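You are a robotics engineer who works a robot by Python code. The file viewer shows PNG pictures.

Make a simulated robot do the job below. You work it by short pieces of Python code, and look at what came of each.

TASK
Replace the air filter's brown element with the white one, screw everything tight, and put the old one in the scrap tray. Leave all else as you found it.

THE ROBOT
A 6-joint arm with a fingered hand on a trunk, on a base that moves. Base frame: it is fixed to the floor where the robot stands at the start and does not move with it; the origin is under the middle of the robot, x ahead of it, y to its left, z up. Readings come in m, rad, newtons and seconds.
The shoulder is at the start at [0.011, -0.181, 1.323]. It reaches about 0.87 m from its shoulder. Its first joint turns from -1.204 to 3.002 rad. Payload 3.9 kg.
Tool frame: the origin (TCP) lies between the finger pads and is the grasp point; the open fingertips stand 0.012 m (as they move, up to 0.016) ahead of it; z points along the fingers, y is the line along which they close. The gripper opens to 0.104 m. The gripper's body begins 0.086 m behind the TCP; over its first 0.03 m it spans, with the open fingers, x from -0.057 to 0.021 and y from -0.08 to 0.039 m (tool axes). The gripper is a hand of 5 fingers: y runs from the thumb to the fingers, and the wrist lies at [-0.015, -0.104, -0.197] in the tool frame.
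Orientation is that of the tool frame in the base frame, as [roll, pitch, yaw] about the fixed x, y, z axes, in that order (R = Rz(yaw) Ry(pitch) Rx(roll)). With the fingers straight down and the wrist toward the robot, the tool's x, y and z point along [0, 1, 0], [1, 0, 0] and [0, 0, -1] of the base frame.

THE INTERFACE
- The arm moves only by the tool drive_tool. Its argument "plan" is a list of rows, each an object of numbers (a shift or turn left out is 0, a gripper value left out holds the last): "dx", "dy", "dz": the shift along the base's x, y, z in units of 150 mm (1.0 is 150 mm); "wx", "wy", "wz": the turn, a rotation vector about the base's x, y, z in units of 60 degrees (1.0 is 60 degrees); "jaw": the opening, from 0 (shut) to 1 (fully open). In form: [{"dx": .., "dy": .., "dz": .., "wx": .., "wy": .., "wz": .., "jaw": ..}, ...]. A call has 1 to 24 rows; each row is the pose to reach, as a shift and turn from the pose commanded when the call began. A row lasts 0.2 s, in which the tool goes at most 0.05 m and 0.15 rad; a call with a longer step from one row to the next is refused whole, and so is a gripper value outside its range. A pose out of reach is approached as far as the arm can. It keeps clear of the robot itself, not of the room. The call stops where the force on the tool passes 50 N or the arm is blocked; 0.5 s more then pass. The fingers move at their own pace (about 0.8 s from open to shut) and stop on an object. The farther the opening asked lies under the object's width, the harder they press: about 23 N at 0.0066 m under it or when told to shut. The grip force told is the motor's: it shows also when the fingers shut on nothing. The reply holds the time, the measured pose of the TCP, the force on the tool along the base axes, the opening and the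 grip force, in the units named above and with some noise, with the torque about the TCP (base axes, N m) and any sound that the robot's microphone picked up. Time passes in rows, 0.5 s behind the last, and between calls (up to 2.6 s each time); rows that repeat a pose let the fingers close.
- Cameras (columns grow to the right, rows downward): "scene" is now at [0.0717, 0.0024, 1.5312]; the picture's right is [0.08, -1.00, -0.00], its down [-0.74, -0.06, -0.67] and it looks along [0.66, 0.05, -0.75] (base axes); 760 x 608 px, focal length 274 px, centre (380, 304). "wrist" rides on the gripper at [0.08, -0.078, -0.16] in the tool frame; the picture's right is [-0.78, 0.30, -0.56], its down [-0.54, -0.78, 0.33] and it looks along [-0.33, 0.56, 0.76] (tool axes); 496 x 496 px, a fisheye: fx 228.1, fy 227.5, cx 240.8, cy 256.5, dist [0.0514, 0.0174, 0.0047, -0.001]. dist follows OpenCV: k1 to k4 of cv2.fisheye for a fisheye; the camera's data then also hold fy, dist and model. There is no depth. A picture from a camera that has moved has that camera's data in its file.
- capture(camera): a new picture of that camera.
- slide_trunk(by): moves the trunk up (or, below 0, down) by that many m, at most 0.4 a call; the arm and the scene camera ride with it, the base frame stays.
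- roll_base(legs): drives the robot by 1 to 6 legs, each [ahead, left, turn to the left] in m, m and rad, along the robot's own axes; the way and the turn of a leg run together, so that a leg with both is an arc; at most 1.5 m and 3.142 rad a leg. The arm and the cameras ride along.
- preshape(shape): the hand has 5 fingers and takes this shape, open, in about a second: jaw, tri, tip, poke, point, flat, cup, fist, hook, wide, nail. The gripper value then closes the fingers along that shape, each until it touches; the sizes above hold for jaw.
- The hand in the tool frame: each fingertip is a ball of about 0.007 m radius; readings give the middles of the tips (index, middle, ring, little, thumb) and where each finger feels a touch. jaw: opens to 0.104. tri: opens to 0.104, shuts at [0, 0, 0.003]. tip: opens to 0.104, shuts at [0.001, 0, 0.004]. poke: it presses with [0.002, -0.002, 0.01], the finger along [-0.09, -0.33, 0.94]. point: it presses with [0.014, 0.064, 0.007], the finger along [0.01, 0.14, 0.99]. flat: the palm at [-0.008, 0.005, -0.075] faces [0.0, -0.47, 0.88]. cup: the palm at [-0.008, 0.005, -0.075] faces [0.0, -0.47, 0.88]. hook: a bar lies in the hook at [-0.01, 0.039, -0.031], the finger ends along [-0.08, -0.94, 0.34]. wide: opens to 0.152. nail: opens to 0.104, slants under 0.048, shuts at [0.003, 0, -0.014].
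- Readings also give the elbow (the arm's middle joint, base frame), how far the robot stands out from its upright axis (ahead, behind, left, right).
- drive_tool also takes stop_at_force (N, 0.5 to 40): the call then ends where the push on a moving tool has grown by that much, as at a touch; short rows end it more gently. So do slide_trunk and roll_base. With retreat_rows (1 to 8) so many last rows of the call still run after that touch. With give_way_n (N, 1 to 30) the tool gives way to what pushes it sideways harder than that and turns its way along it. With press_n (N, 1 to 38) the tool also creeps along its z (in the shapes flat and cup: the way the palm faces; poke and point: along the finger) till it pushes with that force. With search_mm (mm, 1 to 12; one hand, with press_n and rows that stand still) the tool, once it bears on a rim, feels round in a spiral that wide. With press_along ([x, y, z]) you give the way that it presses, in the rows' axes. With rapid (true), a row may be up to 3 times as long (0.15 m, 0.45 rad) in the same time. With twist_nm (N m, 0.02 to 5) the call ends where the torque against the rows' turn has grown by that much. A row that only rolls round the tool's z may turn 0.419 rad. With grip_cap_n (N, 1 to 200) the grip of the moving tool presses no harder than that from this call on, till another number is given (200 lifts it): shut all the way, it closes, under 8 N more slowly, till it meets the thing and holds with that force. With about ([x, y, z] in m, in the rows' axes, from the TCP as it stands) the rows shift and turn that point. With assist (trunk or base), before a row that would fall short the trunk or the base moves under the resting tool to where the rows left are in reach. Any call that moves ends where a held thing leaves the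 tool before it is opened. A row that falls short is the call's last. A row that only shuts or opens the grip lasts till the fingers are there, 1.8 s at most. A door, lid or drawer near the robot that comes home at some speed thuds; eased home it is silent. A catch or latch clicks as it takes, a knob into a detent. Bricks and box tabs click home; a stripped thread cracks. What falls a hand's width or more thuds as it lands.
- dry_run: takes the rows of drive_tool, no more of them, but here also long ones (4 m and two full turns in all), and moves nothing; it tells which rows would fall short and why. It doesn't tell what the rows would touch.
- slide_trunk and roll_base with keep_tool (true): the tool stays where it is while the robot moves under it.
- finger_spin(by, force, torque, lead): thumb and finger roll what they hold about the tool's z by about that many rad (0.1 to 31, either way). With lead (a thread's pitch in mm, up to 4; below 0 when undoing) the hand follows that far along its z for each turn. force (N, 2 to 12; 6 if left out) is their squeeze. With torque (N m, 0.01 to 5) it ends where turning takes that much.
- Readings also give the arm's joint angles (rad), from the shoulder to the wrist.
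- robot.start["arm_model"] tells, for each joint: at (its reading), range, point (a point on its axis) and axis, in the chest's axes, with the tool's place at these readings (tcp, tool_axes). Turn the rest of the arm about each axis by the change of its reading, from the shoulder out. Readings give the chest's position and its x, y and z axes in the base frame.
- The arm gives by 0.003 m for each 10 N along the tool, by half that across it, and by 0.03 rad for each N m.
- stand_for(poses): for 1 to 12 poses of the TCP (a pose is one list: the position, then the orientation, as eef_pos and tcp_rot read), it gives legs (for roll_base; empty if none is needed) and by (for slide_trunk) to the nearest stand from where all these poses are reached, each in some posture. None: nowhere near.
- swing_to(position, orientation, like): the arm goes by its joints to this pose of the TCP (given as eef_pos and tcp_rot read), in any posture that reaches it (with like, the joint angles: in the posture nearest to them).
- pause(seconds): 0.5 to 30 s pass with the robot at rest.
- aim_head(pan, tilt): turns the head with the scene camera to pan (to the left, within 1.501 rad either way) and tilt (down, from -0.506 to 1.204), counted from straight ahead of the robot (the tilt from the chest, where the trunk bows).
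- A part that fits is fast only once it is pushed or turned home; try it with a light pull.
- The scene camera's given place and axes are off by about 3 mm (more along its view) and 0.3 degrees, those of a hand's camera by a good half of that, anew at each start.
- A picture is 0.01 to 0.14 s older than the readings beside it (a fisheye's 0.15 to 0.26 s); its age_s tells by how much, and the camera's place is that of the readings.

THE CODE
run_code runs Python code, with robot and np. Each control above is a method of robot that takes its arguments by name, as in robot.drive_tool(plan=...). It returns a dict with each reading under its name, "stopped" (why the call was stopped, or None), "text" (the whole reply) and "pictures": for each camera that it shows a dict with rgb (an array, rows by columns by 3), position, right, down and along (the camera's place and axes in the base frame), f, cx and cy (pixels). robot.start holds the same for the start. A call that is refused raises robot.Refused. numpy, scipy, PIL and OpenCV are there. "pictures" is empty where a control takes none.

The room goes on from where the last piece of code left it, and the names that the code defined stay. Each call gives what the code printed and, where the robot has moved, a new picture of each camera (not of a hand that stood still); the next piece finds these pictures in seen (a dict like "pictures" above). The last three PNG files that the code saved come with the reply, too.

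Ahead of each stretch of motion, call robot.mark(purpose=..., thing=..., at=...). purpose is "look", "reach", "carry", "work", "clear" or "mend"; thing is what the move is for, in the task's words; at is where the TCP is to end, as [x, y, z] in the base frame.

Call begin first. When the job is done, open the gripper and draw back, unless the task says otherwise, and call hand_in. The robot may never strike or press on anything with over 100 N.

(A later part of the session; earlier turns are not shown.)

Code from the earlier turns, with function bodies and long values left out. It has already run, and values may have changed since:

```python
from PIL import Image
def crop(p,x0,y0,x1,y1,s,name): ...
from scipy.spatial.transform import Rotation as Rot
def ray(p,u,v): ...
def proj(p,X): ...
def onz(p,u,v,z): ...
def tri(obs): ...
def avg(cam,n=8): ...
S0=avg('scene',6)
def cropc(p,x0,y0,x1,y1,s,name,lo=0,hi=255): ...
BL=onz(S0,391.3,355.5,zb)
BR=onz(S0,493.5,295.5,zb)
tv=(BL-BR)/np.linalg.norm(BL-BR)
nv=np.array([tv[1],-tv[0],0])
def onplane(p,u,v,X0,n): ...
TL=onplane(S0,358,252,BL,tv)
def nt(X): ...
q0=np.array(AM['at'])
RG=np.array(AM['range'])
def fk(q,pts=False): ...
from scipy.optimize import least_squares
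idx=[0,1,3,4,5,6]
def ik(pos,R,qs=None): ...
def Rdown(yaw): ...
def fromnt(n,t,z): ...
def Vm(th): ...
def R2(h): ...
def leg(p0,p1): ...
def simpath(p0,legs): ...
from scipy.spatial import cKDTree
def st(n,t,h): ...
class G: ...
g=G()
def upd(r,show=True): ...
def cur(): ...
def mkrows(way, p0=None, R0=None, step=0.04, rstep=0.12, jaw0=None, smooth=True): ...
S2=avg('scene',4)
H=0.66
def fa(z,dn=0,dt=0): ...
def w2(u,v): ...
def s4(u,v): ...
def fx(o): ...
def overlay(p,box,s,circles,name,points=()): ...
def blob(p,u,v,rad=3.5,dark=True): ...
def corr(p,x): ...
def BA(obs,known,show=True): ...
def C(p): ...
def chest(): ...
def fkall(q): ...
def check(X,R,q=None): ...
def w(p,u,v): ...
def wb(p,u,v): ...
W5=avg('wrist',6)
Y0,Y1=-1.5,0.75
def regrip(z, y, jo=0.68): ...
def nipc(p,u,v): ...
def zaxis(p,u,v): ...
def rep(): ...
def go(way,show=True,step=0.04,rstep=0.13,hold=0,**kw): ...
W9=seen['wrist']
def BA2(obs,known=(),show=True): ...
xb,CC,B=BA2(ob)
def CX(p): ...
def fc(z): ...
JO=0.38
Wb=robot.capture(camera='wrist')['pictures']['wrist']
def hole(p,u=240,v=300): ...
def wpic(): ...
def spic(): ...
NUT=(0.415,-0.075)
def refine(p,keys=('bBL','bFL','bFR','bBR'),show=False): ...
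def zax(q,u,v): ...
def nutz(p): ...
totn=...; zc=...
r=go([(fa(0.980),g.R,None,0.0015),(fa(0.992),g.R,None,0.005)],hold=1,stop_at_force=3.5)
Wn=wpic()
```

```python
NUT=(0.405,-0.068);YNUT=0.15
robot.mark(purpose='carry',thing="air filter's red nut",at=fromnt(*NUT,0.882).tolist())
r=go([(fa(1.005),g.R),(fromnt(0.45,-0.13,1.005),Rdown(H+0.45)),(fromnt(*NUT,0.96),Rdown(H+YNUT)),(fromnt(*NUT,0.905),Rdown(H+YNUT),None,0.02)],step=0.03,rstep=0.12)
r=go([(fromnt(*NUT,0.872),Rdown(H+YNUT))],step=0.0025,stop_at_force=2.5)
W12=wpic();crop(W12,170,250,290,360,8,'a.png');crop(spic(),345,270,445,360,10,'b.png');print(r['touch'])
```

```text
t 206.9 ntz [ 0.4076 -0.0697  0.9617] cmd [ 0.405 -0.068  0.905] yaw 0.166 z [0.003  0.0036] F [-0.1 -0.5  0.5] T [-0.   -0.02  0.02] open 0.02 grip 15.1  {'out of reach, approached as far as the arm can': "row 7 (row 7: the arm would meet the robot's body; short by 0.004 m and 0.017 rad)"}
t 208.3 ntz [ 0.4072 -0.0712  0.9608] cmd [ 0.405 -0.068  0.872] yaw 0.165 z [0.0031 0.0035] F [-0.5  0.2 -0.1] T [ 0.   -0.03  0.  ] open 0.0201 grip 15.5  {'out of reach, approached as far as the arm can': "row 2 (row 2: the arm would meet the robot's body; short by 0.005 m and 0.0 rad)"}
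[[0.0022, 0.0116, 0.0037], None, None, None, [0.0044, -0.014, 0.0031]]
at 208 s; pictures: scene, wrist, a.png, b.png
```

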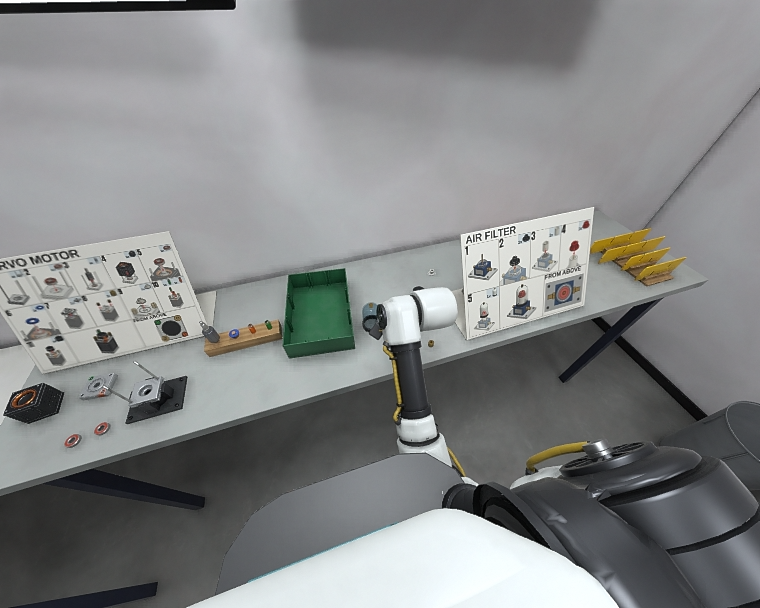

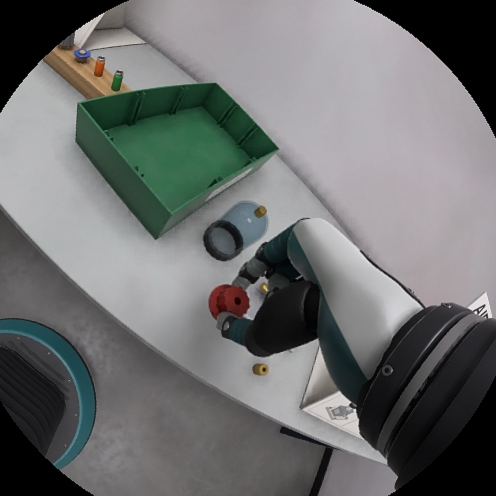

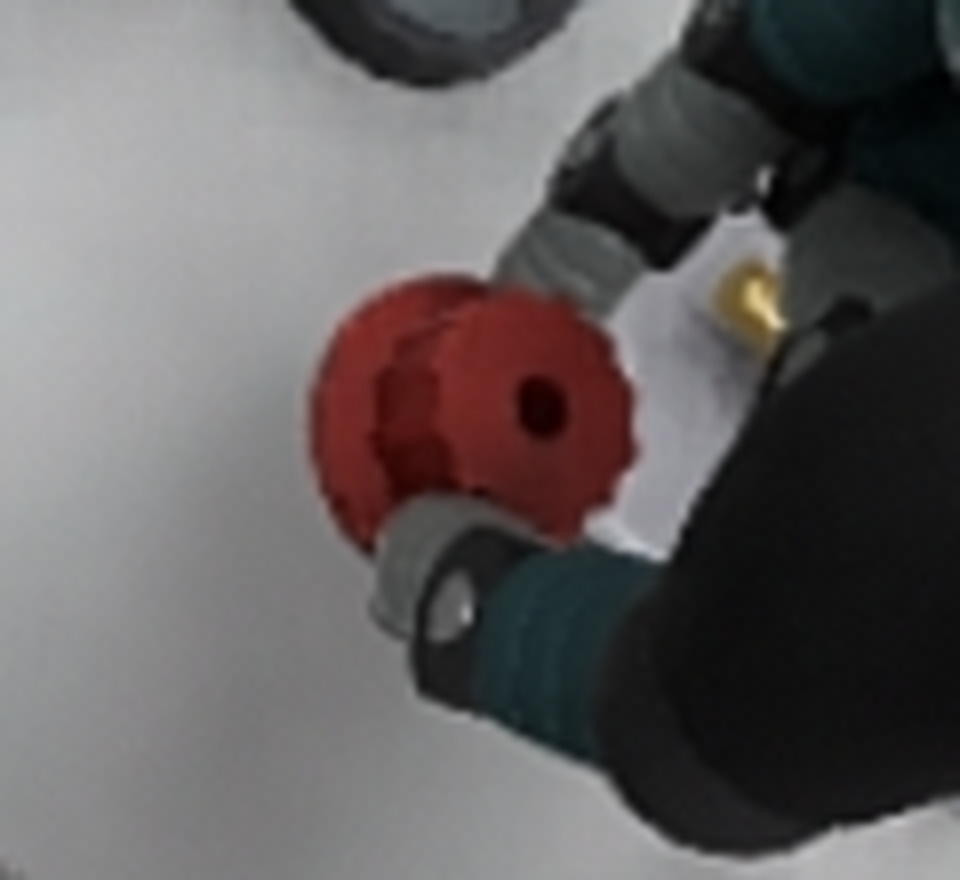

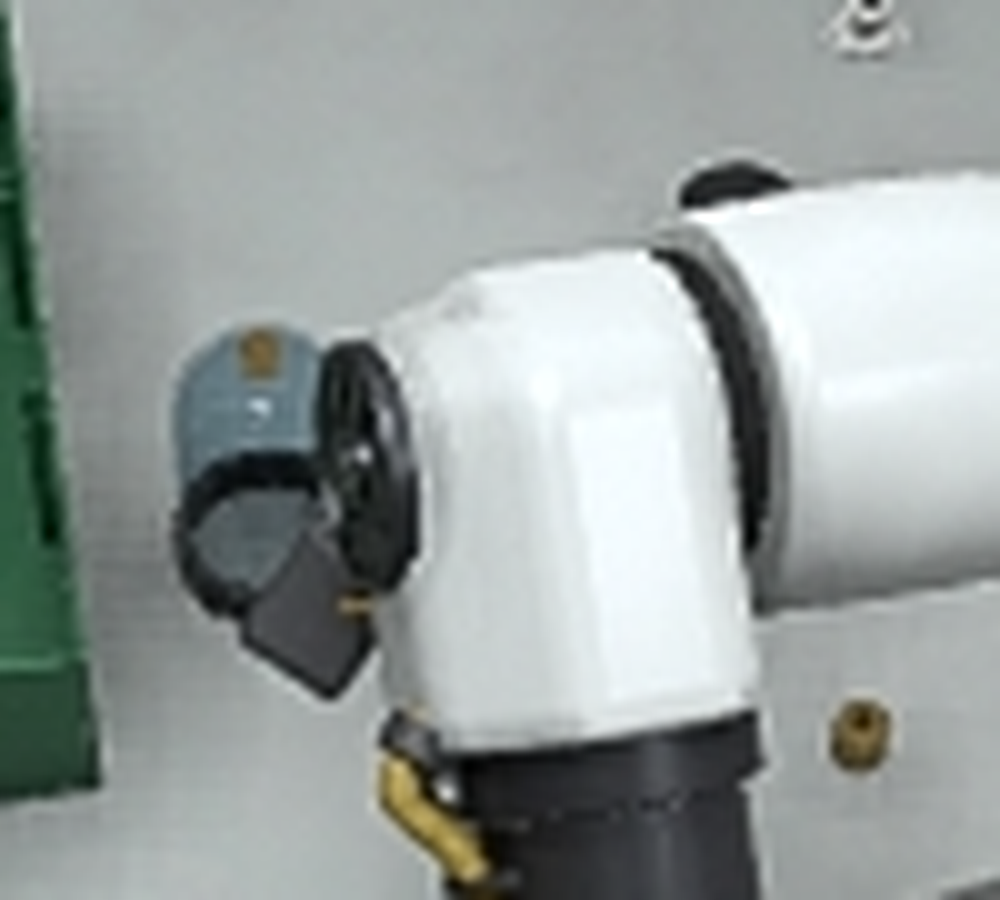

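```python
g.p=fromnt(0.4072,-0.0707,0.9618);g.R=Rot.from_rotvec(-0.001*tv+0.002*nv).as_matrix()@Rdown(H+0.165)
def dry(way,step=0.04,rstep=0.13):
    rows=mkrows(way,g.p,g.R,step,rstep)
    if len(rows)>24: rows=mkrows(way,g.p,g.R,10,10)
    t=robot.dry_run(plan=rows)['text'];return [l for l in t.split('\n') if not l.startswith('fingertips')]
for N_,y in (((0.41,-0.07),0.5),((0.41,-0.07),0.8),((0.42,-0.07),0.5),((0.425,-0.07),0.35)):
    print(N_,y,dry([(fromnt(*N_,0.94),Rdown(H+y)),(fromnt(*N_,0.87),Rdown(H+y))]))
```

```text
(0.41, -0.07) 0.5 ["would fall short: row 2, 3, 4, 5 (row 2: the arm would meet the robot's body; short by 0.01 m and 0.14 rad; another posture of the arm reaches the last pose; with assist the robot looks for a place from which the rows are in reach)"]
(0.41, -0.07) 0.8 ['every row is in reach']
(0.42, -0.07) 0.5 ['every row is in reach']
(0.425, -0.07) 0.35 ['every row is in reach']
at 208 s; pictures: scene, wrist
```

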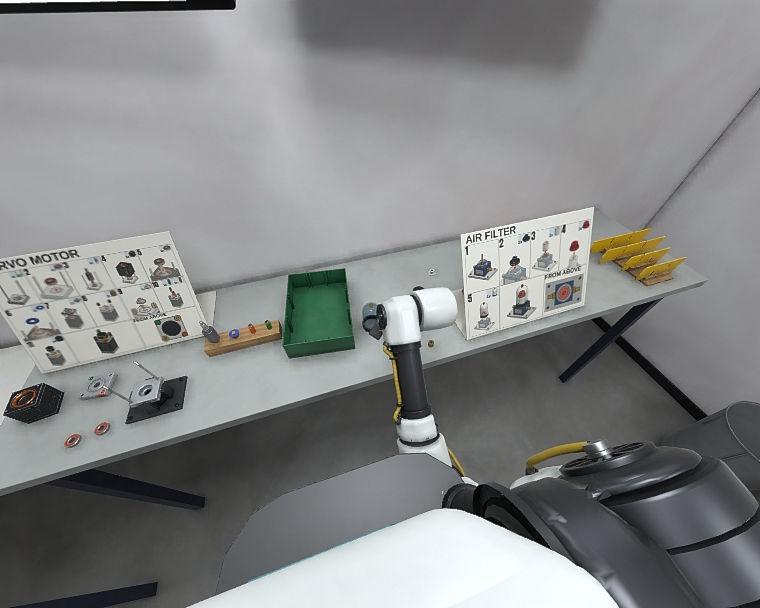

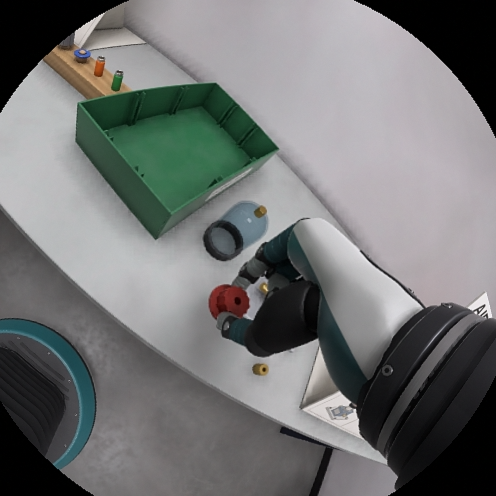

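```python
NUT=(0.42,-0.07);YNUT=0.65
robot.mark(purpose='carry',thing="air filter's red nut",at=fromnt(*NUT,0.882).tolist())
way=[(fromnt(*NUT,0.94),Rdown(H+0.5)),(fromnt(*NUT,0.90),Rdown(H+YNUT),None,0.02)]
d=dry(way+[(fromnt(*NUT,0.87),Rdown(H+YNUT))]);print(d)
if 'every' in d[0]:
    r=go(way)
    r=go([(fromnt(*NUT,0.872),Rdown(H+YNUT))],step=0.002,stop_at_force=2.5)
    W12=wpic();crop(W12,170,250,290,360,8,'a.png');crop(spic(),345,270,445,360,10,'b.png');print(r['touch'])
```

```text
['every row is in reach']
t 209.8 ntz [ 0.4186 -0.0712  0.8967] cmd [ 0.42 -0.07  0.9 ] yaw 0.650 z [ 0.0007 -0.002 ] F [-0.5  0.5 -0.1] T [0.01 0.02 0.01] open 0.0197 grip 14.9  {}
t 213.1 ntz [ 0.4199 -0.069   0.874 ] cmd [ 0.42  -0.07   0.874] yaw 0.648 z [ 0.0017 -0.0012] F [ 1.  -0.2  1.4] T [ 0.   -0.03 -0.02] open 0.0196 grip 14.9 STOP: stopped in row 14: the force on the tool changed by as much as was asked; the commanded pose now lies on the row's line, as far along as the tool got {}
[[0.0005, 0.0117, 0.0048], None, None, None, [0.0043, -0.0138, 0.003]]
at 213 s; pictures: scene, wrist, a.png, b.png
```

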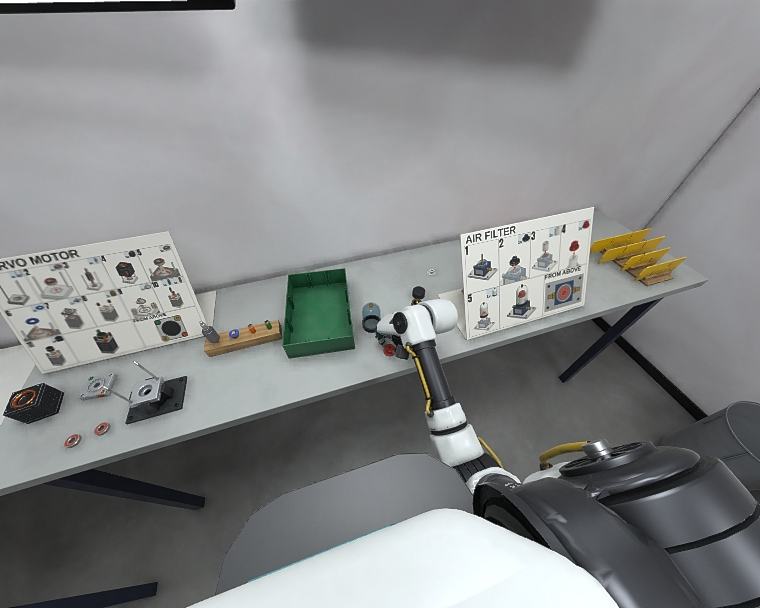

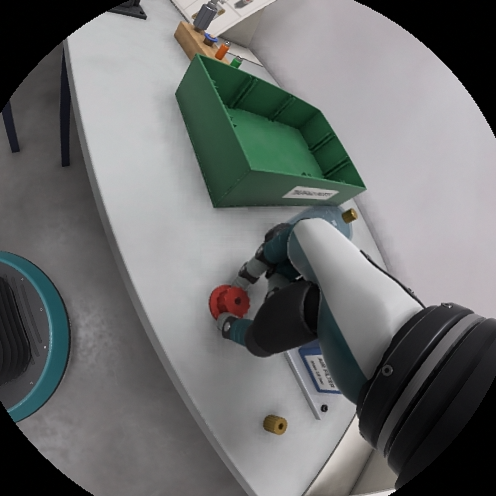

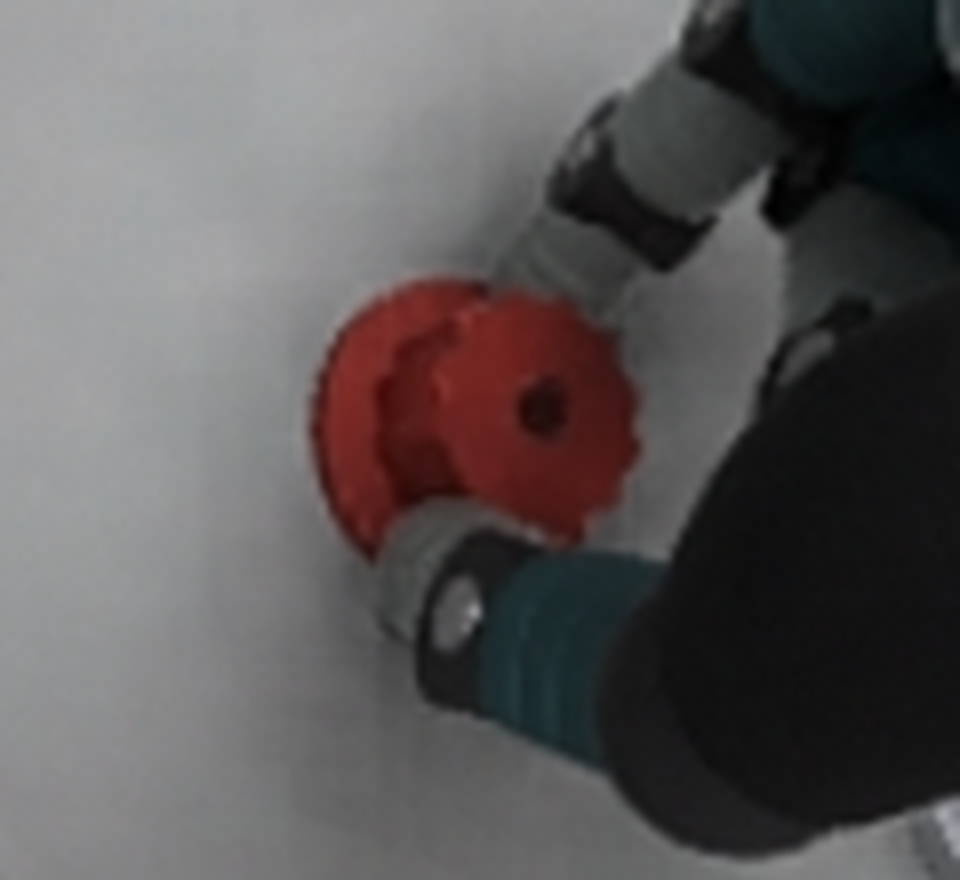

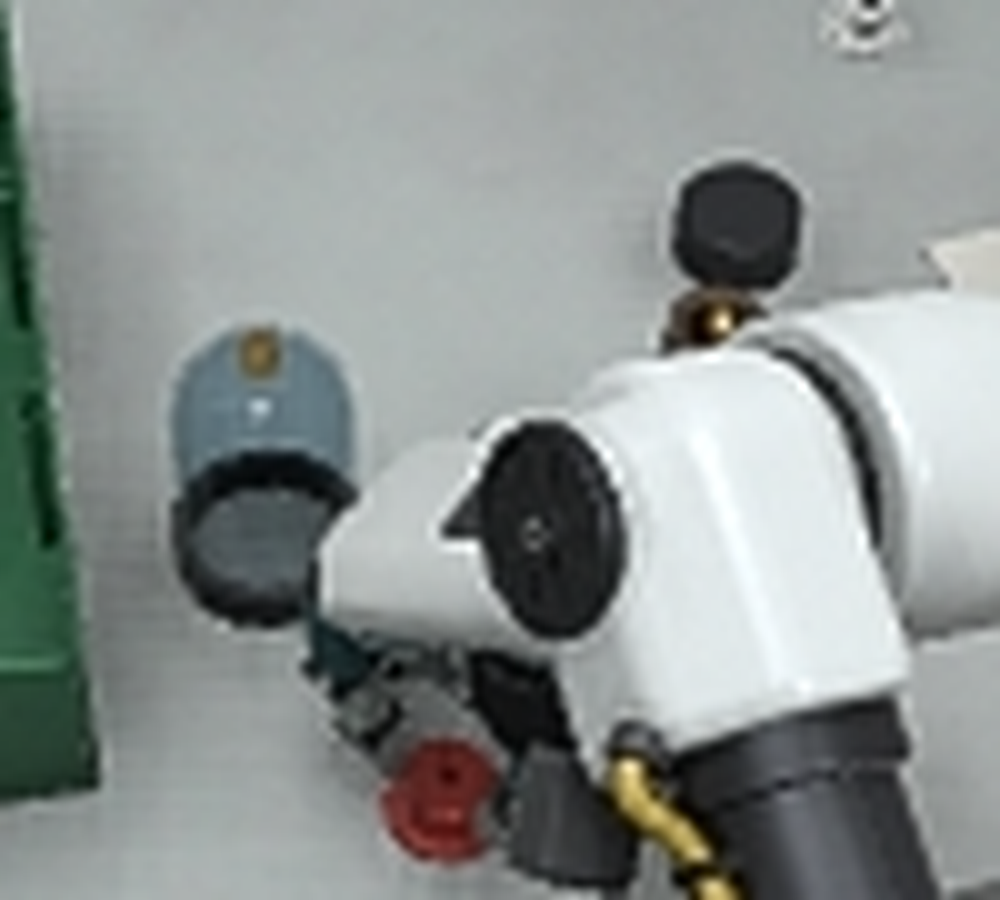

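```python
ZNUT=0.874
robot.mark(purpose='clear',thing="air filter's red nut",at=fromnt(*NUT,0.93).tolist())
r=go([(g.p,g.R,0.40),(fromnt(*NUT,0.93),g.R,0.40)],step=0.02,show=False)
robot.mark(purpose='reach',thing="brown element",at=fa(0.948).tolist())
YE=0.4
way=[(fromnt(0.435,-0.09,0.985),Rdown(H+0.6),0.44),(fromnt(0.47,-0.145,1.0),Rdown(H+0.48),0.44),(fa(0.985),Rdown(H+YE),0.44)]
print(dry(way))
r=go(way,step=0.03,hold=2)
W13=wpic();crop(W13,160,250,280,360,9,'a.png')
```

```text
['every row is in reach']
t 217.4 ntz [ 0.4899 -0.1732  0.9872] cmd [ 0.4899 -0.1726  0.985 ] yaw 0.402 z [ 0.0014 -0.0048] F [ 0.2 -0.  -0.1] T [ 0.03  0.02 -0.01] open 0.044 grip 0.0  {}
at 217 s; pictures: scene, wrist, a.png
```

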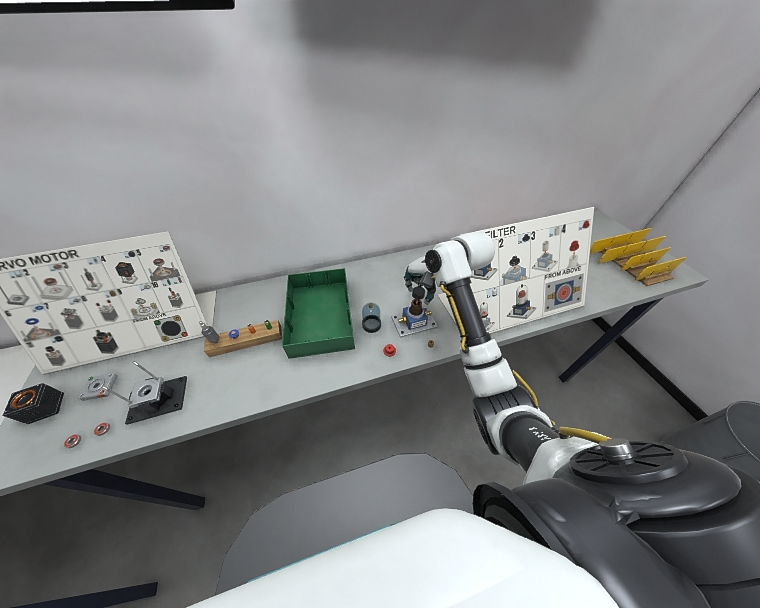

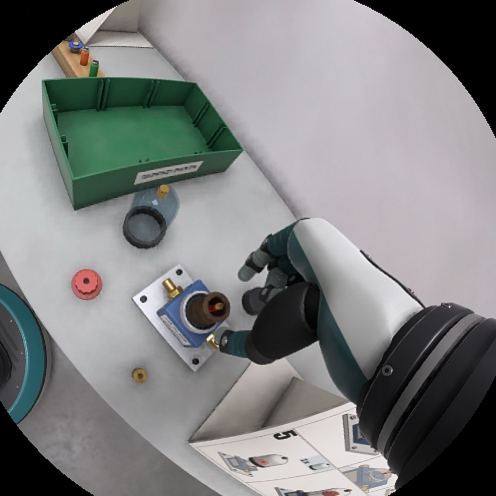

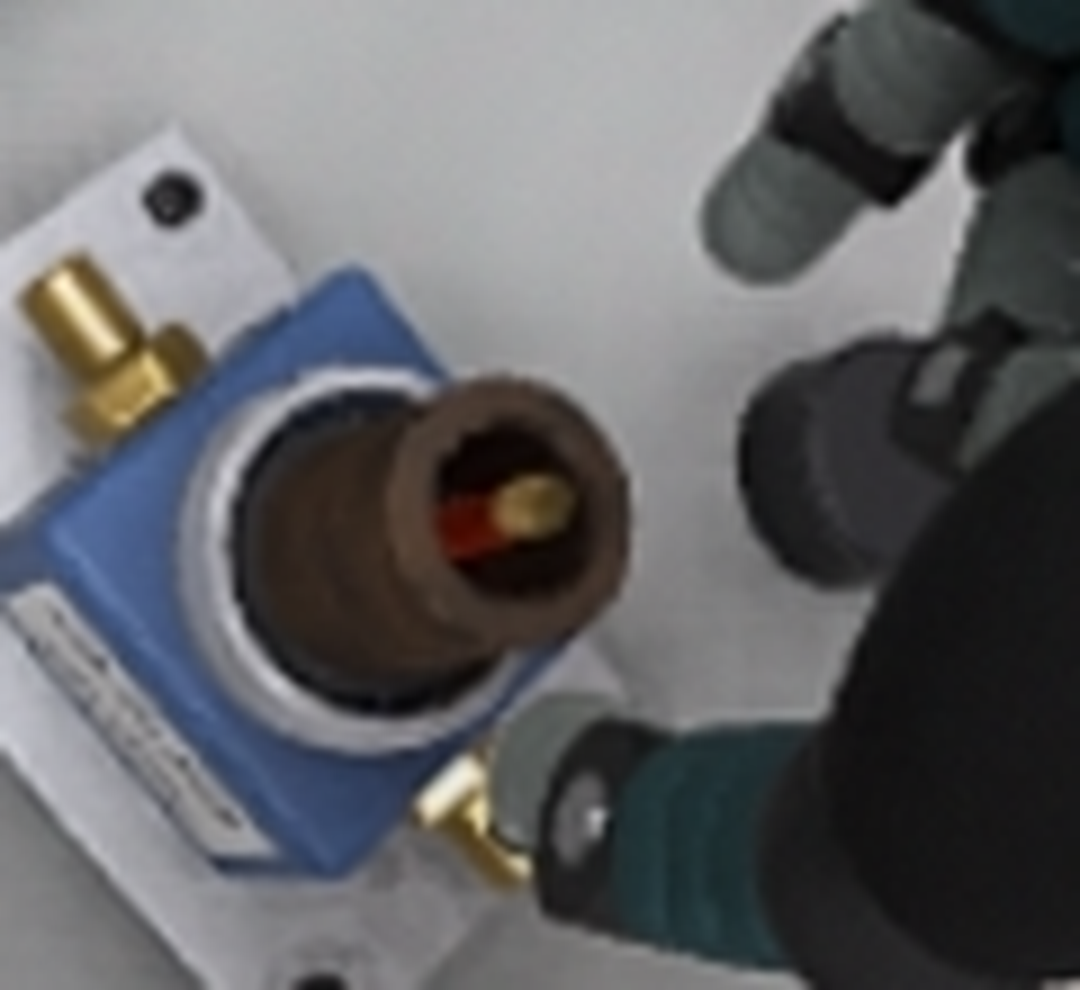

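```python
q13=refine(W13,show=True)
print('el top',zax(q13,160+508/9-.5,250+510/9-.5),'stud',zax(q13,160+540/9-.5,250+507/9-.5))
NUTc=nt(onz(q13,*blob(dict(W13,rgb=np.repeat(W13['rgb'][...,:1],3,2)),86.5,281,4),0.867+0.018));print('nut',NUTc)
g.p=g.p+[0,0,0.0028]
ZE=0.947
r=go([(fa(ZE),Rdown(H+YE),0.40),(fa(ZE),Rdown(H+YE),0.0)],step=0.014,hold=1,grip_cap_n=10);print(r['touch'])
W14=wpic();crop(W14,170,250,290,360,8,'a.png')
robot.mark(purpose='carry',thing="brown element",at=fromnt(0.72,-0.645,0.90).tolist())
r=go([(fa(0.957),g.R,None,0.003),(fa(1.005),g.R,None,0.005)],hold=1,stop_at_force=5);print(r['touch'])
W15=wpic();crop(W15,170,250,290,360,8,'b.png');crop(spic(),395,275,445,340,14,'c.png')
```

```text
3 [-0.2587 -0.2344 -0.008   1.1452 -1.0607 -1.9782]
el top (0.9539, -0.0003) stud (0.9605, 0.0005)
nut [ 0.4155 -0.0688  0.885 ]
t 220.1 ntz [ 0.4893 -0.1731  0.9453] cmd [ 0.4899 -0.1726  0.947 ] yaw 0.402 z [ 0.0014 -0.0048] F [0.1 0.1 0.1] T [ 0.02  0.02 -0.04] open 0.0252 grip 9.8  {}
[[0.0003, 0.0158, 0.0043], None, None, None, [-0.0009, -0.0128, 0.0026]]
t 223.4 ntz [ 0.4905 -0.172   1.0027] cmd [ 0.4899 -0.1726  1.005 ] yaw 0.402 z [ 0.0014 -0.0048] F [-0.1 -0.2  0. ] T [-0.01  0.02  0.  ] open 0.025 grip 10.4  {}
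[[0.0003, 0.0161, 0.0046], None, None, None, [-0.0004, -0.0135, 0.0039]]
at 223 s; pictures: scene, wrist, a.png, b.png, c.png
```

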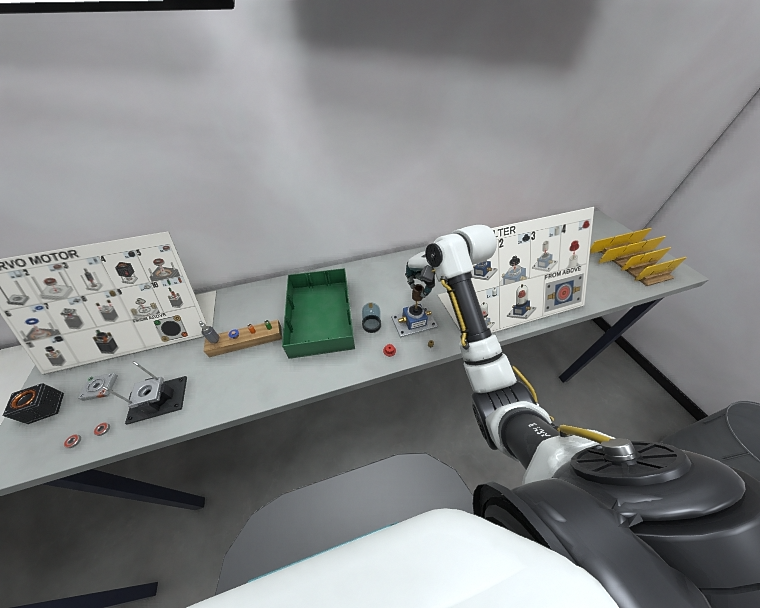

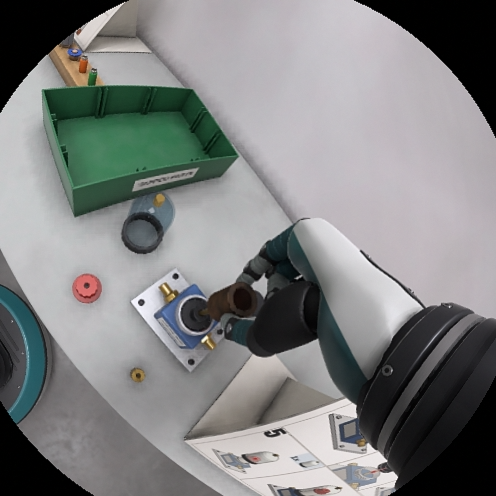

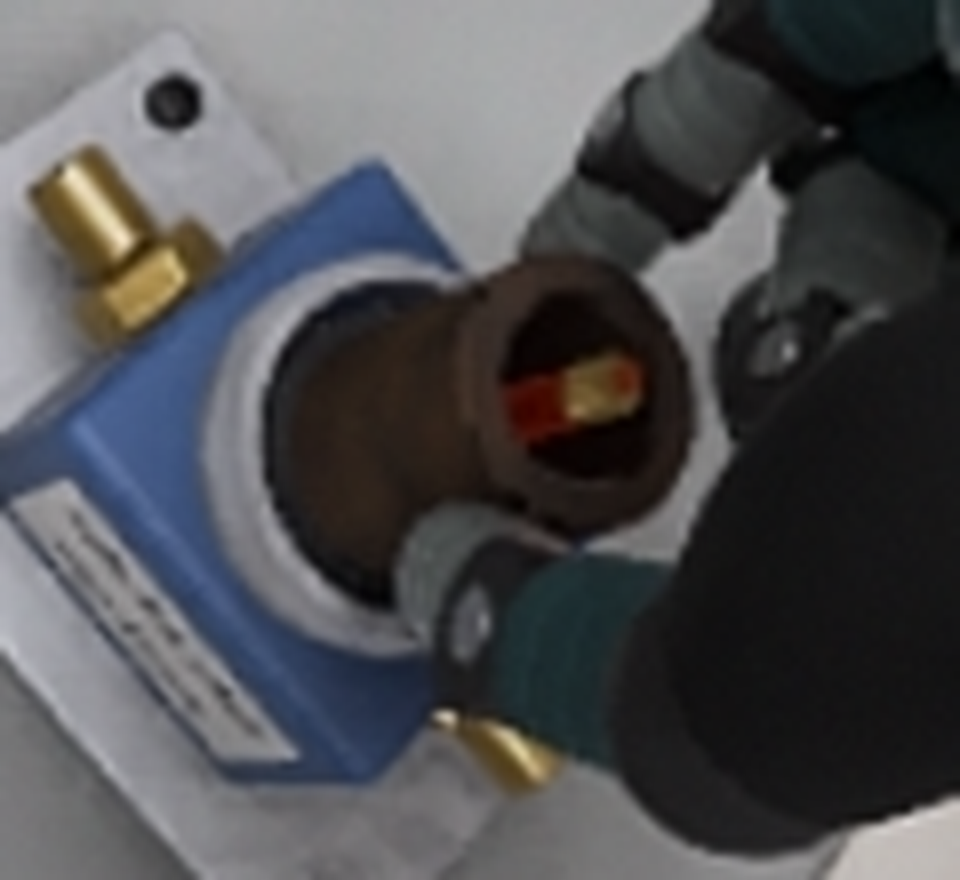

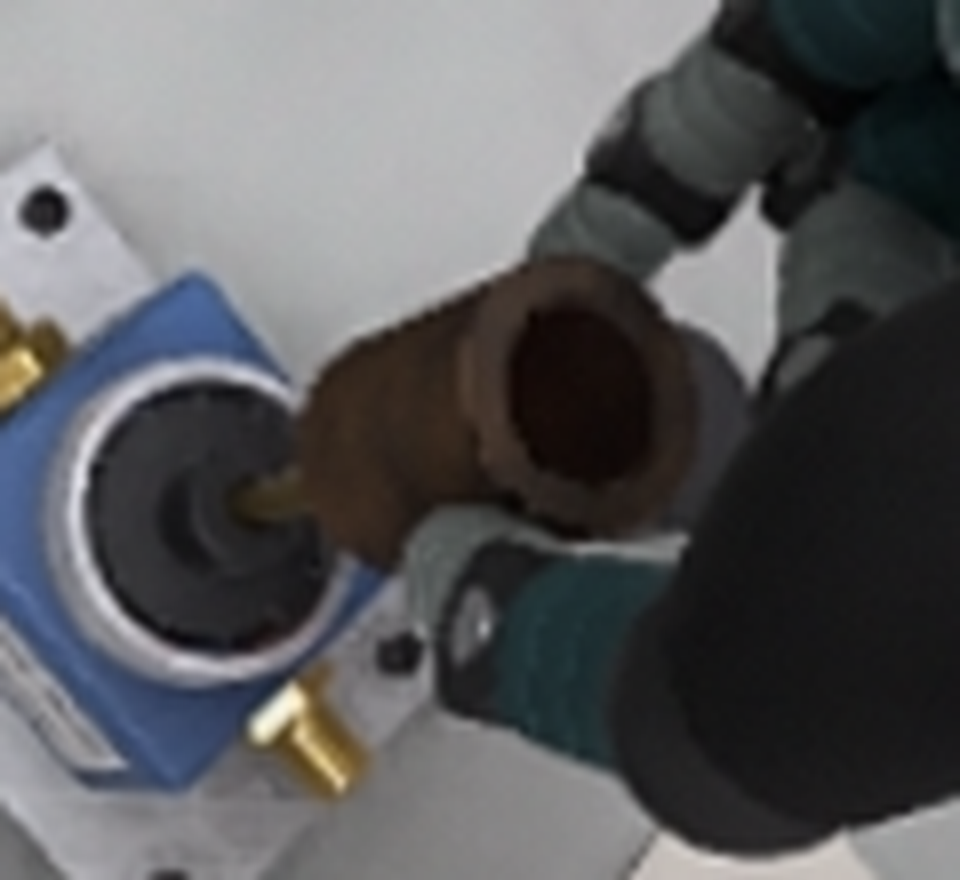

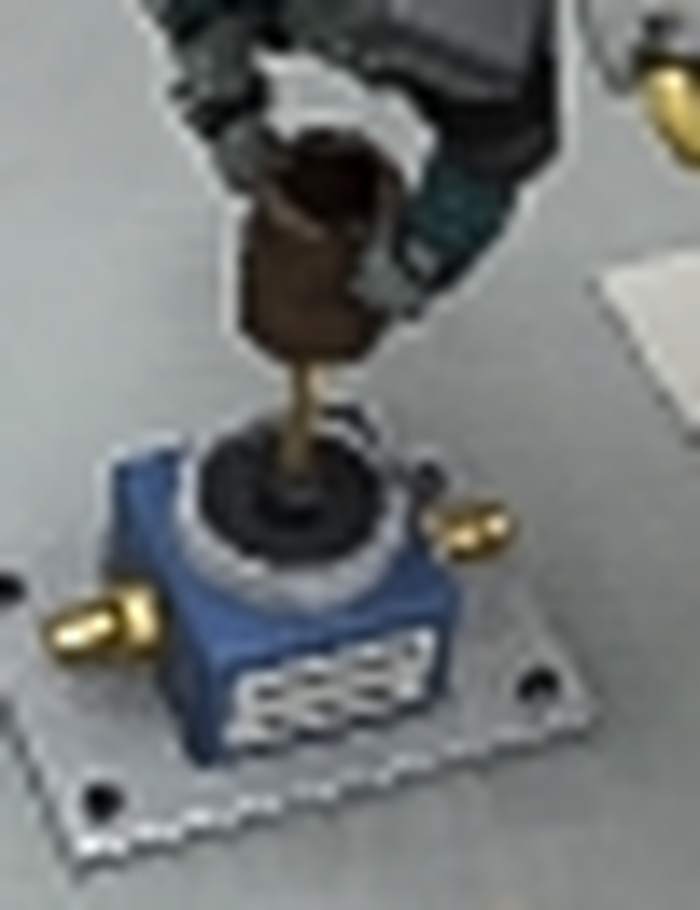

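```python
q5=CX(W5)
for n,(u,v,z) in dict(el=(170+700/12,40+258/12,0.904),c1=(170+535/12,40+775/12,0.864),c2=(170+145/12,40+455/12,0.864),c3=(170+800/12,40+680/12,0.864),back1=(170+0/12,40+345/12,0.864),back2=(170+980/12,40+160/12,0.864),back3=(50,115,0.864),corner=(170+1140/12,40+265/12,0.864)).items():
    print(n,nt(onz(q5,u-.5,v-.5,z)))
for n,(u,v,z) in dict(y1=(489.5,244,0.87),y2=(500.5,251.5,0.87),y3=(520,254.5,0.87),y1t=(537,212,0.93),y4t=(567,234.5,0.93),benchR=(493,200,0.864)).items():
    print(n,nt(onz(C(S0),u,v,z)))
for n,(u,v,z) in dict(bc=(323,264,0.864),wb=(479,290,0.9),wb2=(457,233,0.9),wall=(360,327,0),binTop=(410,311,0.33),leg=(328,377,0)).items():
    print(n,nt(onz(C(S2),u,v,z)))
card=np.array([BL+(BR-BL)*a+(TL-BL)*b for a in np.linspace(0,1,60) for b in np.linspace(0,1,40)]+[fromnt(0.379+0.19*a,t,0.864+0.22*b*min(a/0.68,(1-a)/0.32)) for t in (-0.37,-0.63) for a in np.linspace(0,1,15) for b in np.linspace(0,1,15)]);kt=cKDTree(card)
def evalst(s,poses):
    n,t,th=s;h=H+th;cR=Rot.from_euler('z',h).as_matrix();cp=fromnt(n,t,0)+cR@np.array([-0.0284,-0.003,1.3216])
    q=q0.copy();out=[]
    for X,R in poses:
        q,e=ik(cR.T@(X-cp),cR.T@R,q);ps,axs=fkall(q);ps=ps@cR.T+cp;axs=axs@cR.T
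        wl=ps[5]-axs[5]*0.05
        arm=np.array([ps[3]+(wl-ps[3])*a for a in np.linspace(0,1,12)]+[ps[5]+axs[5]*a for a in np.linspace(-0.08,0.02,5)]+[ps[5]+(X-ps[5])*a for a in np.linspace(0,.7,6)]+[X+R@np.array([0.08,-0.078,-0.16])])
        out.append((e,kt.query(arm)[0].min()-0.045,np.min(np.minimum(q-RG[:,0],RG[:,1]-q)[idx]),q.copy()))
    return out
def Rlean(yaw,lean): # lean: the hand's upper part leans toward the tool's +x
    return Rdown(H+yaw)@Rot.from_rotvec([0,-lean,0]).as_matrix()
print(nt(Rlean(1.57,0.3)[:,2]))
poses=[(fromnt(0.72,-0.65,0.97),Rdown(H+1.2)),(fromnt(0.72,-0.65,0.897),Rdown(H+1.2)),(fromnt(0.755,-0.75,0.895),Rlean(1.5,0.25)),(fromnt(0.74,-0.75,0.97),Rlean(1.5,0.25))]
for th in (0.3,0.55,0.8):
  for n in (0.05,0.13):
    for t in (-0.7,-0.8,-0.9):
        o=evalst((n,t,th),poses);print(th,n,t,'err',round(max(a[0] for a in o),3),'clear',np.round([a[1] for a in o],3),'lim',np.round([a[2] for a in o],2))
```

```text
el [ 0.7642 -0.7789  0.904 ]
c1 [ 0.6804 -0.5914  0.864 ]
c2 [ 0.7854 -0.5979  0.864 ]
c3 [ 0.6701 -0.7095  0.864 ]
back1 [ 0.8251 -0.5992  0.864 ]
back2 [ 0.8226 -1.1994  0.864 ]
back3 [ 0.8259 -0.2788  0.864 ]
corner [ 0.758  -1.2341  0.864 ]
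y1 [ 0.5843 -0.9189  0.87  ]
y2 [ 0.5266 -0.9165  0.87  ]
y3 [ 0.4721 -0.9642  0.87  ]
y1t [ 0.5812 -1.1816  0.93  ]
y4t [ 0.4145 -1.1322  0.93  ]
benchR [ 0.8316 -1.2254  0.864 ]
bc [ 0.3332 -1.2029  0.864 ]
wb [-0.3929 -0.9616  0.9   ]
wb2 [-0.3982 -1.5707  0.9   ]
wall [ 0.2374 -1.6919  0.    ]
binTop [-0.156  -1.5204  0.33  ]
leg [ 0.3958 -1.1633  0.    ]
[ 0.2955 -0.0003 -0.9553]
0.3 0.05 -0.7 err 0.0 clear [ 0.017 -0.     0.078  0.085] lim [0.41 0.41 0.41 0.53]
0.3 0.05 -0.8 err 0.014 clear [0.042 0.022 0.099 0.097] lim [0.26 0.23 0.26 0.41]
0.3 0.05 -0.9 err 0.046 clear [0.042 0.027 0.107 0.097] lim [0.11 0.11 0.24 0.24]
0.3 0.13 -0.7 err 0.0 clear [0.    0.006 0.092 0.091] lim [0.36 0.36 0.58 0.39]
0.3 0.13 -0.8 err 0.0 clear [0.018 0.018 0.103 0.097] lim [0.16 0.18 0.37 0.36]
0.3 0.13 -0.9 err 0.0 clear [0.042 0.039 0.115 0.097] lim [0.02 0.05 0.2  0.16]
0.55 0.05 -0.7 err 0.0 clear [0.017 0.013 0.095 0.097] lim [0.53 0.7  0.73 0.58]
0.55 0.05 -0.8 err 0.0 clear [0.03  0.021 0.106 0.097] lim [0.52 0.51 0.7  0.57]
0.55 0.05 -0.9 err 0.012 clear [0.042 0.036 0.116 0.097] lim [0.36 0.23 0.52 0.52]
0.55 0.13 -0.7 err 0.0 clear [0.031 0.035 0.117 0.097] lim [0.44 0.61 0.74 0.64]
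0.55 0.13 -0.8 err 0.0 clear [0.029 0.035 0.117 0.097] lim [0.44 0.44 0.67 0.49]
0.55 0.13 -0.9 err 0.0 clear [0.041 0.04  0.117 0.097] lim [0.26 0.27 0.46 0.45]
0.8 0.05 -0.7 err 0.0 clear [0.042 0.04  0.119 0.097] lim [0.72 0.83 0.99 0.93]
0.8 0.05 -0.8 err 0.0 clear [0.042 0.04  0.116 0.097] lim [0.62 0.78 0.86 0.76]
0.8 0.05 -0.9 err 0.0 clear [0.042 0.039 0.116 0.097] lim [0.64 0.62 0.82 0.66]
0.8 0.13 -0.7 err 0.023 clear [0.042 0.058 0.11  0.097] lim [0.6  0.75 0.78 0.66]
0.8 0.13 -0.8 err 0.0 clear [0.042 0.059 0.11  0.097] lim [0.55 0.72 0.83 0.61]
0.8 0.13 -0.9 err 0.0 clear [0.042 0.055 0.111 0.097] lim [0.55 0.55 0.78 0.6 ]
at 223 s; pictures: none, as the robot has not moved
```

```python
def armpts(ps,axs,X,R):
    wl=ps[5]-axs[5]*0.05
    return np.array([ps[3]+(wl-ps[3])*a for a in np.linspace(0,1,12)]+[ps[5]+axs[5]*a for a in np.linspace(-0.08,0.02,5)]+[ps[5]+(X-ps[5])*a for a in np.linspace(0,1,8)]+[X+R@np.array([0.08,-0.078,-0.16])])
pb=np.array(g.r['robot x, y, heading']);print(pb)
hr=pb[2]
def rob(x,y,z,p=None):
    p=pb if p is None else p
    return np.r_[p[:2]+R2(p[2])@[x,y],z]
Xc=rob(0.53,-0.30,1.215);Rc=Rot.from_rotvec(-0.45*np.array([-np.sin(hr),np.cos(hr),0])).as_matrix()@Rdown(hr+0.3)
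way=[(fa(1.04),g.R),(Xc,Rc)]
print(dry(way))
for s in np.linspace(0,1,6):
    X=fa(1.04)+(Xc-fa(1.04))*s;R=Rot.from_rotvec(Rot.from_matrix(Rc@g.R.T).as_rotvec()*s).as_matrix()@g.R
    q,e,ps,axs,d=check(X,R);print(q,round(e,4),round(kt.query(armpts(ps,axs,X,R))[0].min()-0.045,3))
A=armpts(ps,axs,X,R);Al=np.c_[(R2(-hr)@(A[:,:2]-pb[:2]).T).T,A[:,2]]
ST2=st(0.05,-0.78,H+0.8)
for wps in ([ST2],[st(-0.01,-0.45,H+0.2),ST2]):
    ps_=[pb]+wps;legs=[leg(a,b) for a,b in zip(ps_[:-1],ps_[1:])];path=simpath(pb,legs)
    print(np.array(legs))
    print([np.round(nt(np.r_[p[:2],0])[:2],2).tolist() for p in path[::8]])
    print('clear',min(kt.query(np.c_[(R2(p[2])@Al[:,:2].T).T+p[:2],Al[:,2]])[0].min() for p in path)-0.045)
Xe=rob(0.53,-0.30,1.215,ST2);Re=Rot.from_euler('z',ST2[2]-hr).as_matrix()@Rc;print(nt(Xe))
wp=[(Xe,Re),(fromnt(0.70,-0.68,1.13),Rlean(1.25,0.1)),(fromnt(0.72,-0.66,1.0),Rdown(H+1.3)),(fromnt(0.72,-0.655,0.9),Rdown(H+1.3))]
def interp(wp,n=4):
    out=[wp[0]]
    for (a,Ra),(b,Rb) in zip(wp[:-1],wp[1:]):
        for s in np.linspace(0,1,n+1)[1:]: out.append((a+(b-a)*s,Rot.from_rotvec(Rot.from_matrix(Rb@Ra.T).as_rotvec()*s).as_matrix()@Ra))
    return out
for o in evalst((0.05,-0.78,0.8),interp(wp)): print(round(o[0],4),round(o[1],3),round(o[2],2),o[3])
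```

```text
[-0.0948  0.0682  0.645 ]
['every row is in reach']
[ 0.4719  0.3484  0.      1.8699  0.5914 -1.6873 -0.2009] 0.0 0.065
[ 0.4665  0.4053  0.      1.9619  0.627  -1.6569 -0.1367] 0.0 0.066
[ 0.4665  0.4659  0.      2.04    0.6566 -1.6164 -0.0724] 0.0 0.066
[ 0.4715  0.5283  0.      2.1052  0.6786 -1.5678 -0.009 ] 0.0 0.067
[ 0.4813  0.5903  0.      2.1583  0.6915 -1.5136  0.0524] 0.0 0.074
[ 0.4961  0.6488  0.      2.1999  0.6941 -1.4572  0.1102] 0.0 0.09
[[-0.2718 -0.8801  0.815 ]]
[[-0.03, 0.11], [-0.08, -0.07], [-0.09, -0.26], [-0.07, -0.45], [-0.02, -0.63]]
clear 0.04448076738210857
[[-0.0289 -0.5628  0.215 ]
 [-0.1071 -0.3232  0.6   ]]
[[-0.03, 0.11], [-0.04, -0.0], [-0.04, -0.12], [-0.03, -0.23], [-0.02, -0.35], [-0.01, -0.45], [-0.01, -0.52], [-0.01, -0.59], [0.0, -0.66], [0.02, -0.72]]
clear 0.04446558391164927
[ 0.6345 -0.6089  1.215 ]
0.0 0.107 0.33 [ 0.5056  0.629   0.      2.1827  0.69   -1.4624  0.0917]
0.0 0.106 0.41 [ 0.51    0.7042  0.      2.1029  0.8026 -1.4803  0.0399]
0.0 0.109 0.48 [ 0.5322  0.736   0.      2.007   0.8798 -1.5289 -0.0442]
0.0 0.115 0.41 [ 0.5698  0.7344  0.      1.8951  0.9168 -1.6014 -0.1487]
0.0 0.121 0.32 [ 0.62    0.711   0.      1.7664  0.9123 -1.6847 -0.2669]
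0.0 0.096 0.38 [ 0.5858  0.685   0.      1.7065  0.9049 -1.6252 -0.317 ]
0.0 0.075 0.44 [ 0.5643  0.6538  0.      1.6337  0.8968 -1.5703 -0.3752]
0.0 0.06 0.49 [ 0.5555  0.6196  0.      1.5468  0.8899 -1.5182 -0.4411]
0.0 0.053 0.54 [ 0.5598  0.5841  0.      1.444   0.8851 -1.4674 -0.5151]
0.0 0.047 0.59 [ 0.5393  0.5625  0.      1.4022  0.87   -1.4187 -0.5517]
0.0 0.048 0.64 [ 0.5249  0.5397  0.      1.3525  0.856  -1.3695 -0.5917]
0.0 0.049 0.69 [ 0.5168  0.5161  0.      1.2942  0.844  -1.3191 -0.6355]
0.0 0.048 0.74 [ 0.5156  0.4924  0.      1.2262  0.8347 -1.2672 -0.6835]
at 223 s; pictures: scene, wrist
```

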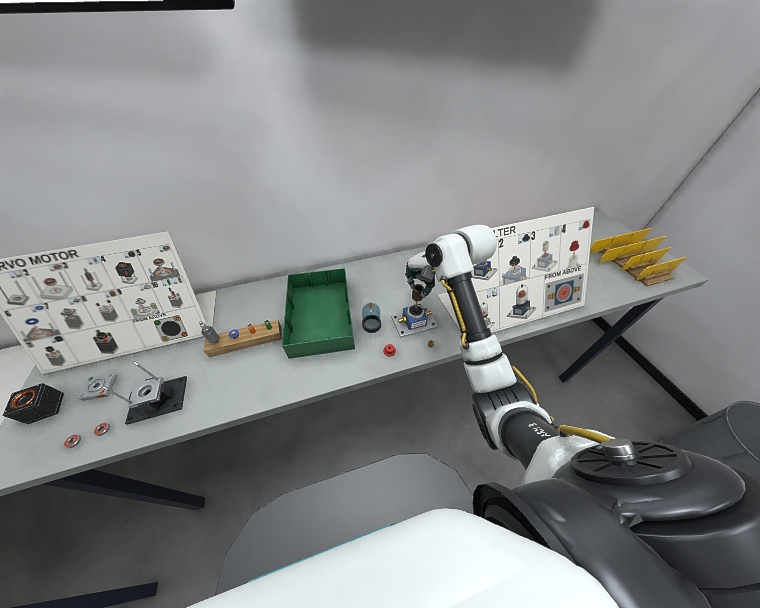

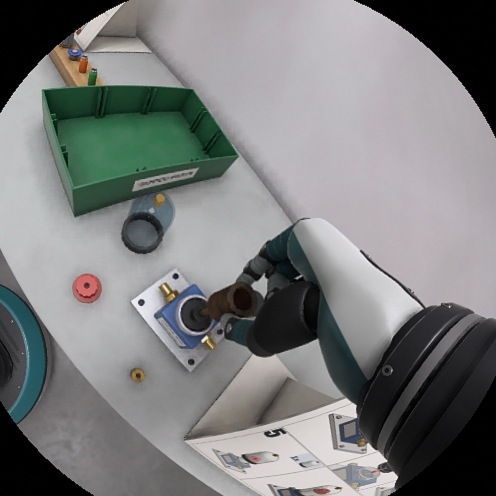

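```python
def roll(target,**kw):
    p_a=np.array(g.r['robot x, y, heading'])
    L=leg(p_a,target);r=upd(robot.roll_base(legs=[L],**kw),False)
    p_b=np.array(r['robot x, y, heading']);dh=p_b[2]-p_a[2]
    g.p=np.r_[p_b[:2]+R2(dh)@(g.p[:2]-p_a[:2]),g.p[2]];g.R=Rot.from_euler('z',dh).as_matrix()@g.R
    print(L,'->',p_b,nt(np.r_[p_b[:2],0]),p_b[2]-H);rep();return r
PB0=pb.copy()
r=go(way,step=0.04)
r=roll(ST2)
```

```text
t 225.0 ntz [ 0.4915 -0.1972  1.2122] cmd [ 0.4923 -0.196   1.215 ] yaw 0.312 z [ 0.4359 -0.0036] F [-0.1 -0.7  0.6] T [0.03 0.05 0.01] open 0.0252 grip 9.9  {}
[-0.2718011650624273, -0.8801339069140214, 0.815] -> [ 0.5193 -0.5874  1.448 ] [ 0.05   -0.7824  0.    ] 0.7879999999999999
t 232.5 ntz [ 0.6379 -0.6264  1.212 ] cmd [ 0.6365 -0.6183  1.215 ] yaw 1.104 z [0.3087 0.3078] F [ 0.  -0.1  0.3] T [0.03 0.02 0.04] open 0.0257 grip 10.2  {'cut short': 'leg 1'}
at 232 s; pictures: scene, wrist
```

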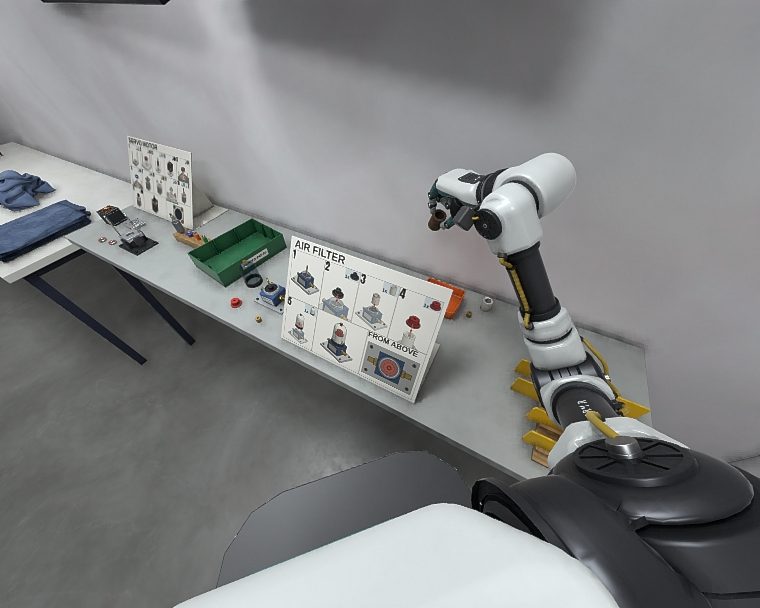

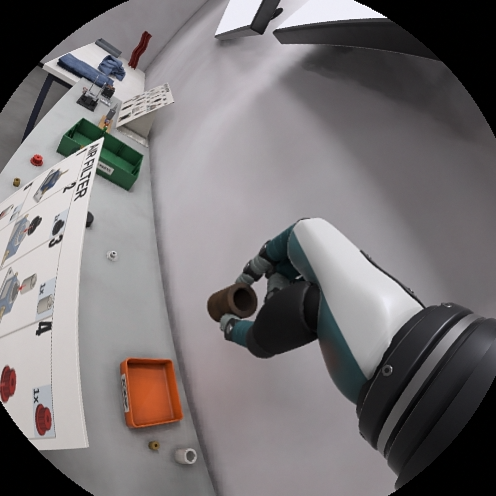

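```python
print(g.r['text'])
W16=wpic();S16=spic()
crop(W16,100,340,220,480,8,'a.png');crop(S16,415,265,510,335,12,'b.png')
im=Image.fromarray(W16['rgb']).crop((110,365,140,425)).resize((360,720),Image.LANCZOS).rotate(90,expand=True);im.save('c.png')
```

```text
clock: 232.5
eef_pos: [0.888, -0.1037, 1.212]
tcp_rot: [2.707, 0.125, -3.006]
ft_force: [0.1, -0.1, 0.3]
torque: [0.01, 0.03, 0.04]
opening: 0.0257
grasp_force: 10.2
shape: tip
fingertips: [[0.0003, 0.0199, 0.0041], [-0.0092, -0.0031, -0.0585], [-0.0252, -0.004, -0.0652], [-0.037, -0.0055, -0.0715], [-0.0011, -0.0195, 0.0035]]
touch: [[-0.0001, 0.0144, 0.0041], -, -, -, [-0.0009, -0.0133, 0.003]]
joint angles: [0.492, 0.646, 0.0, 2.206, 0.688, -1.461, 0.115]
elbow: [0.9185, -0.4765, 1.1058]
trunk travel left (down, up): [-0.425, 0.032]
robot x, y, heading: [0.5193, -0.5874, 1.448]
stands out: [0.556, 0.298, 0.284, 0.46]
chest position: [0.5198, -0.6173, 1.3231]
chest axes: [[0.1265, 0.992, -0.0041], [-0.992, 0.1265, 0.0035], [0.004, 0.0037, 1.0]]
head pan, tilt: [-0.3, 0.852]
cut short: leg 1
at 232 s; pictures: a.png, b.png, c.png
```

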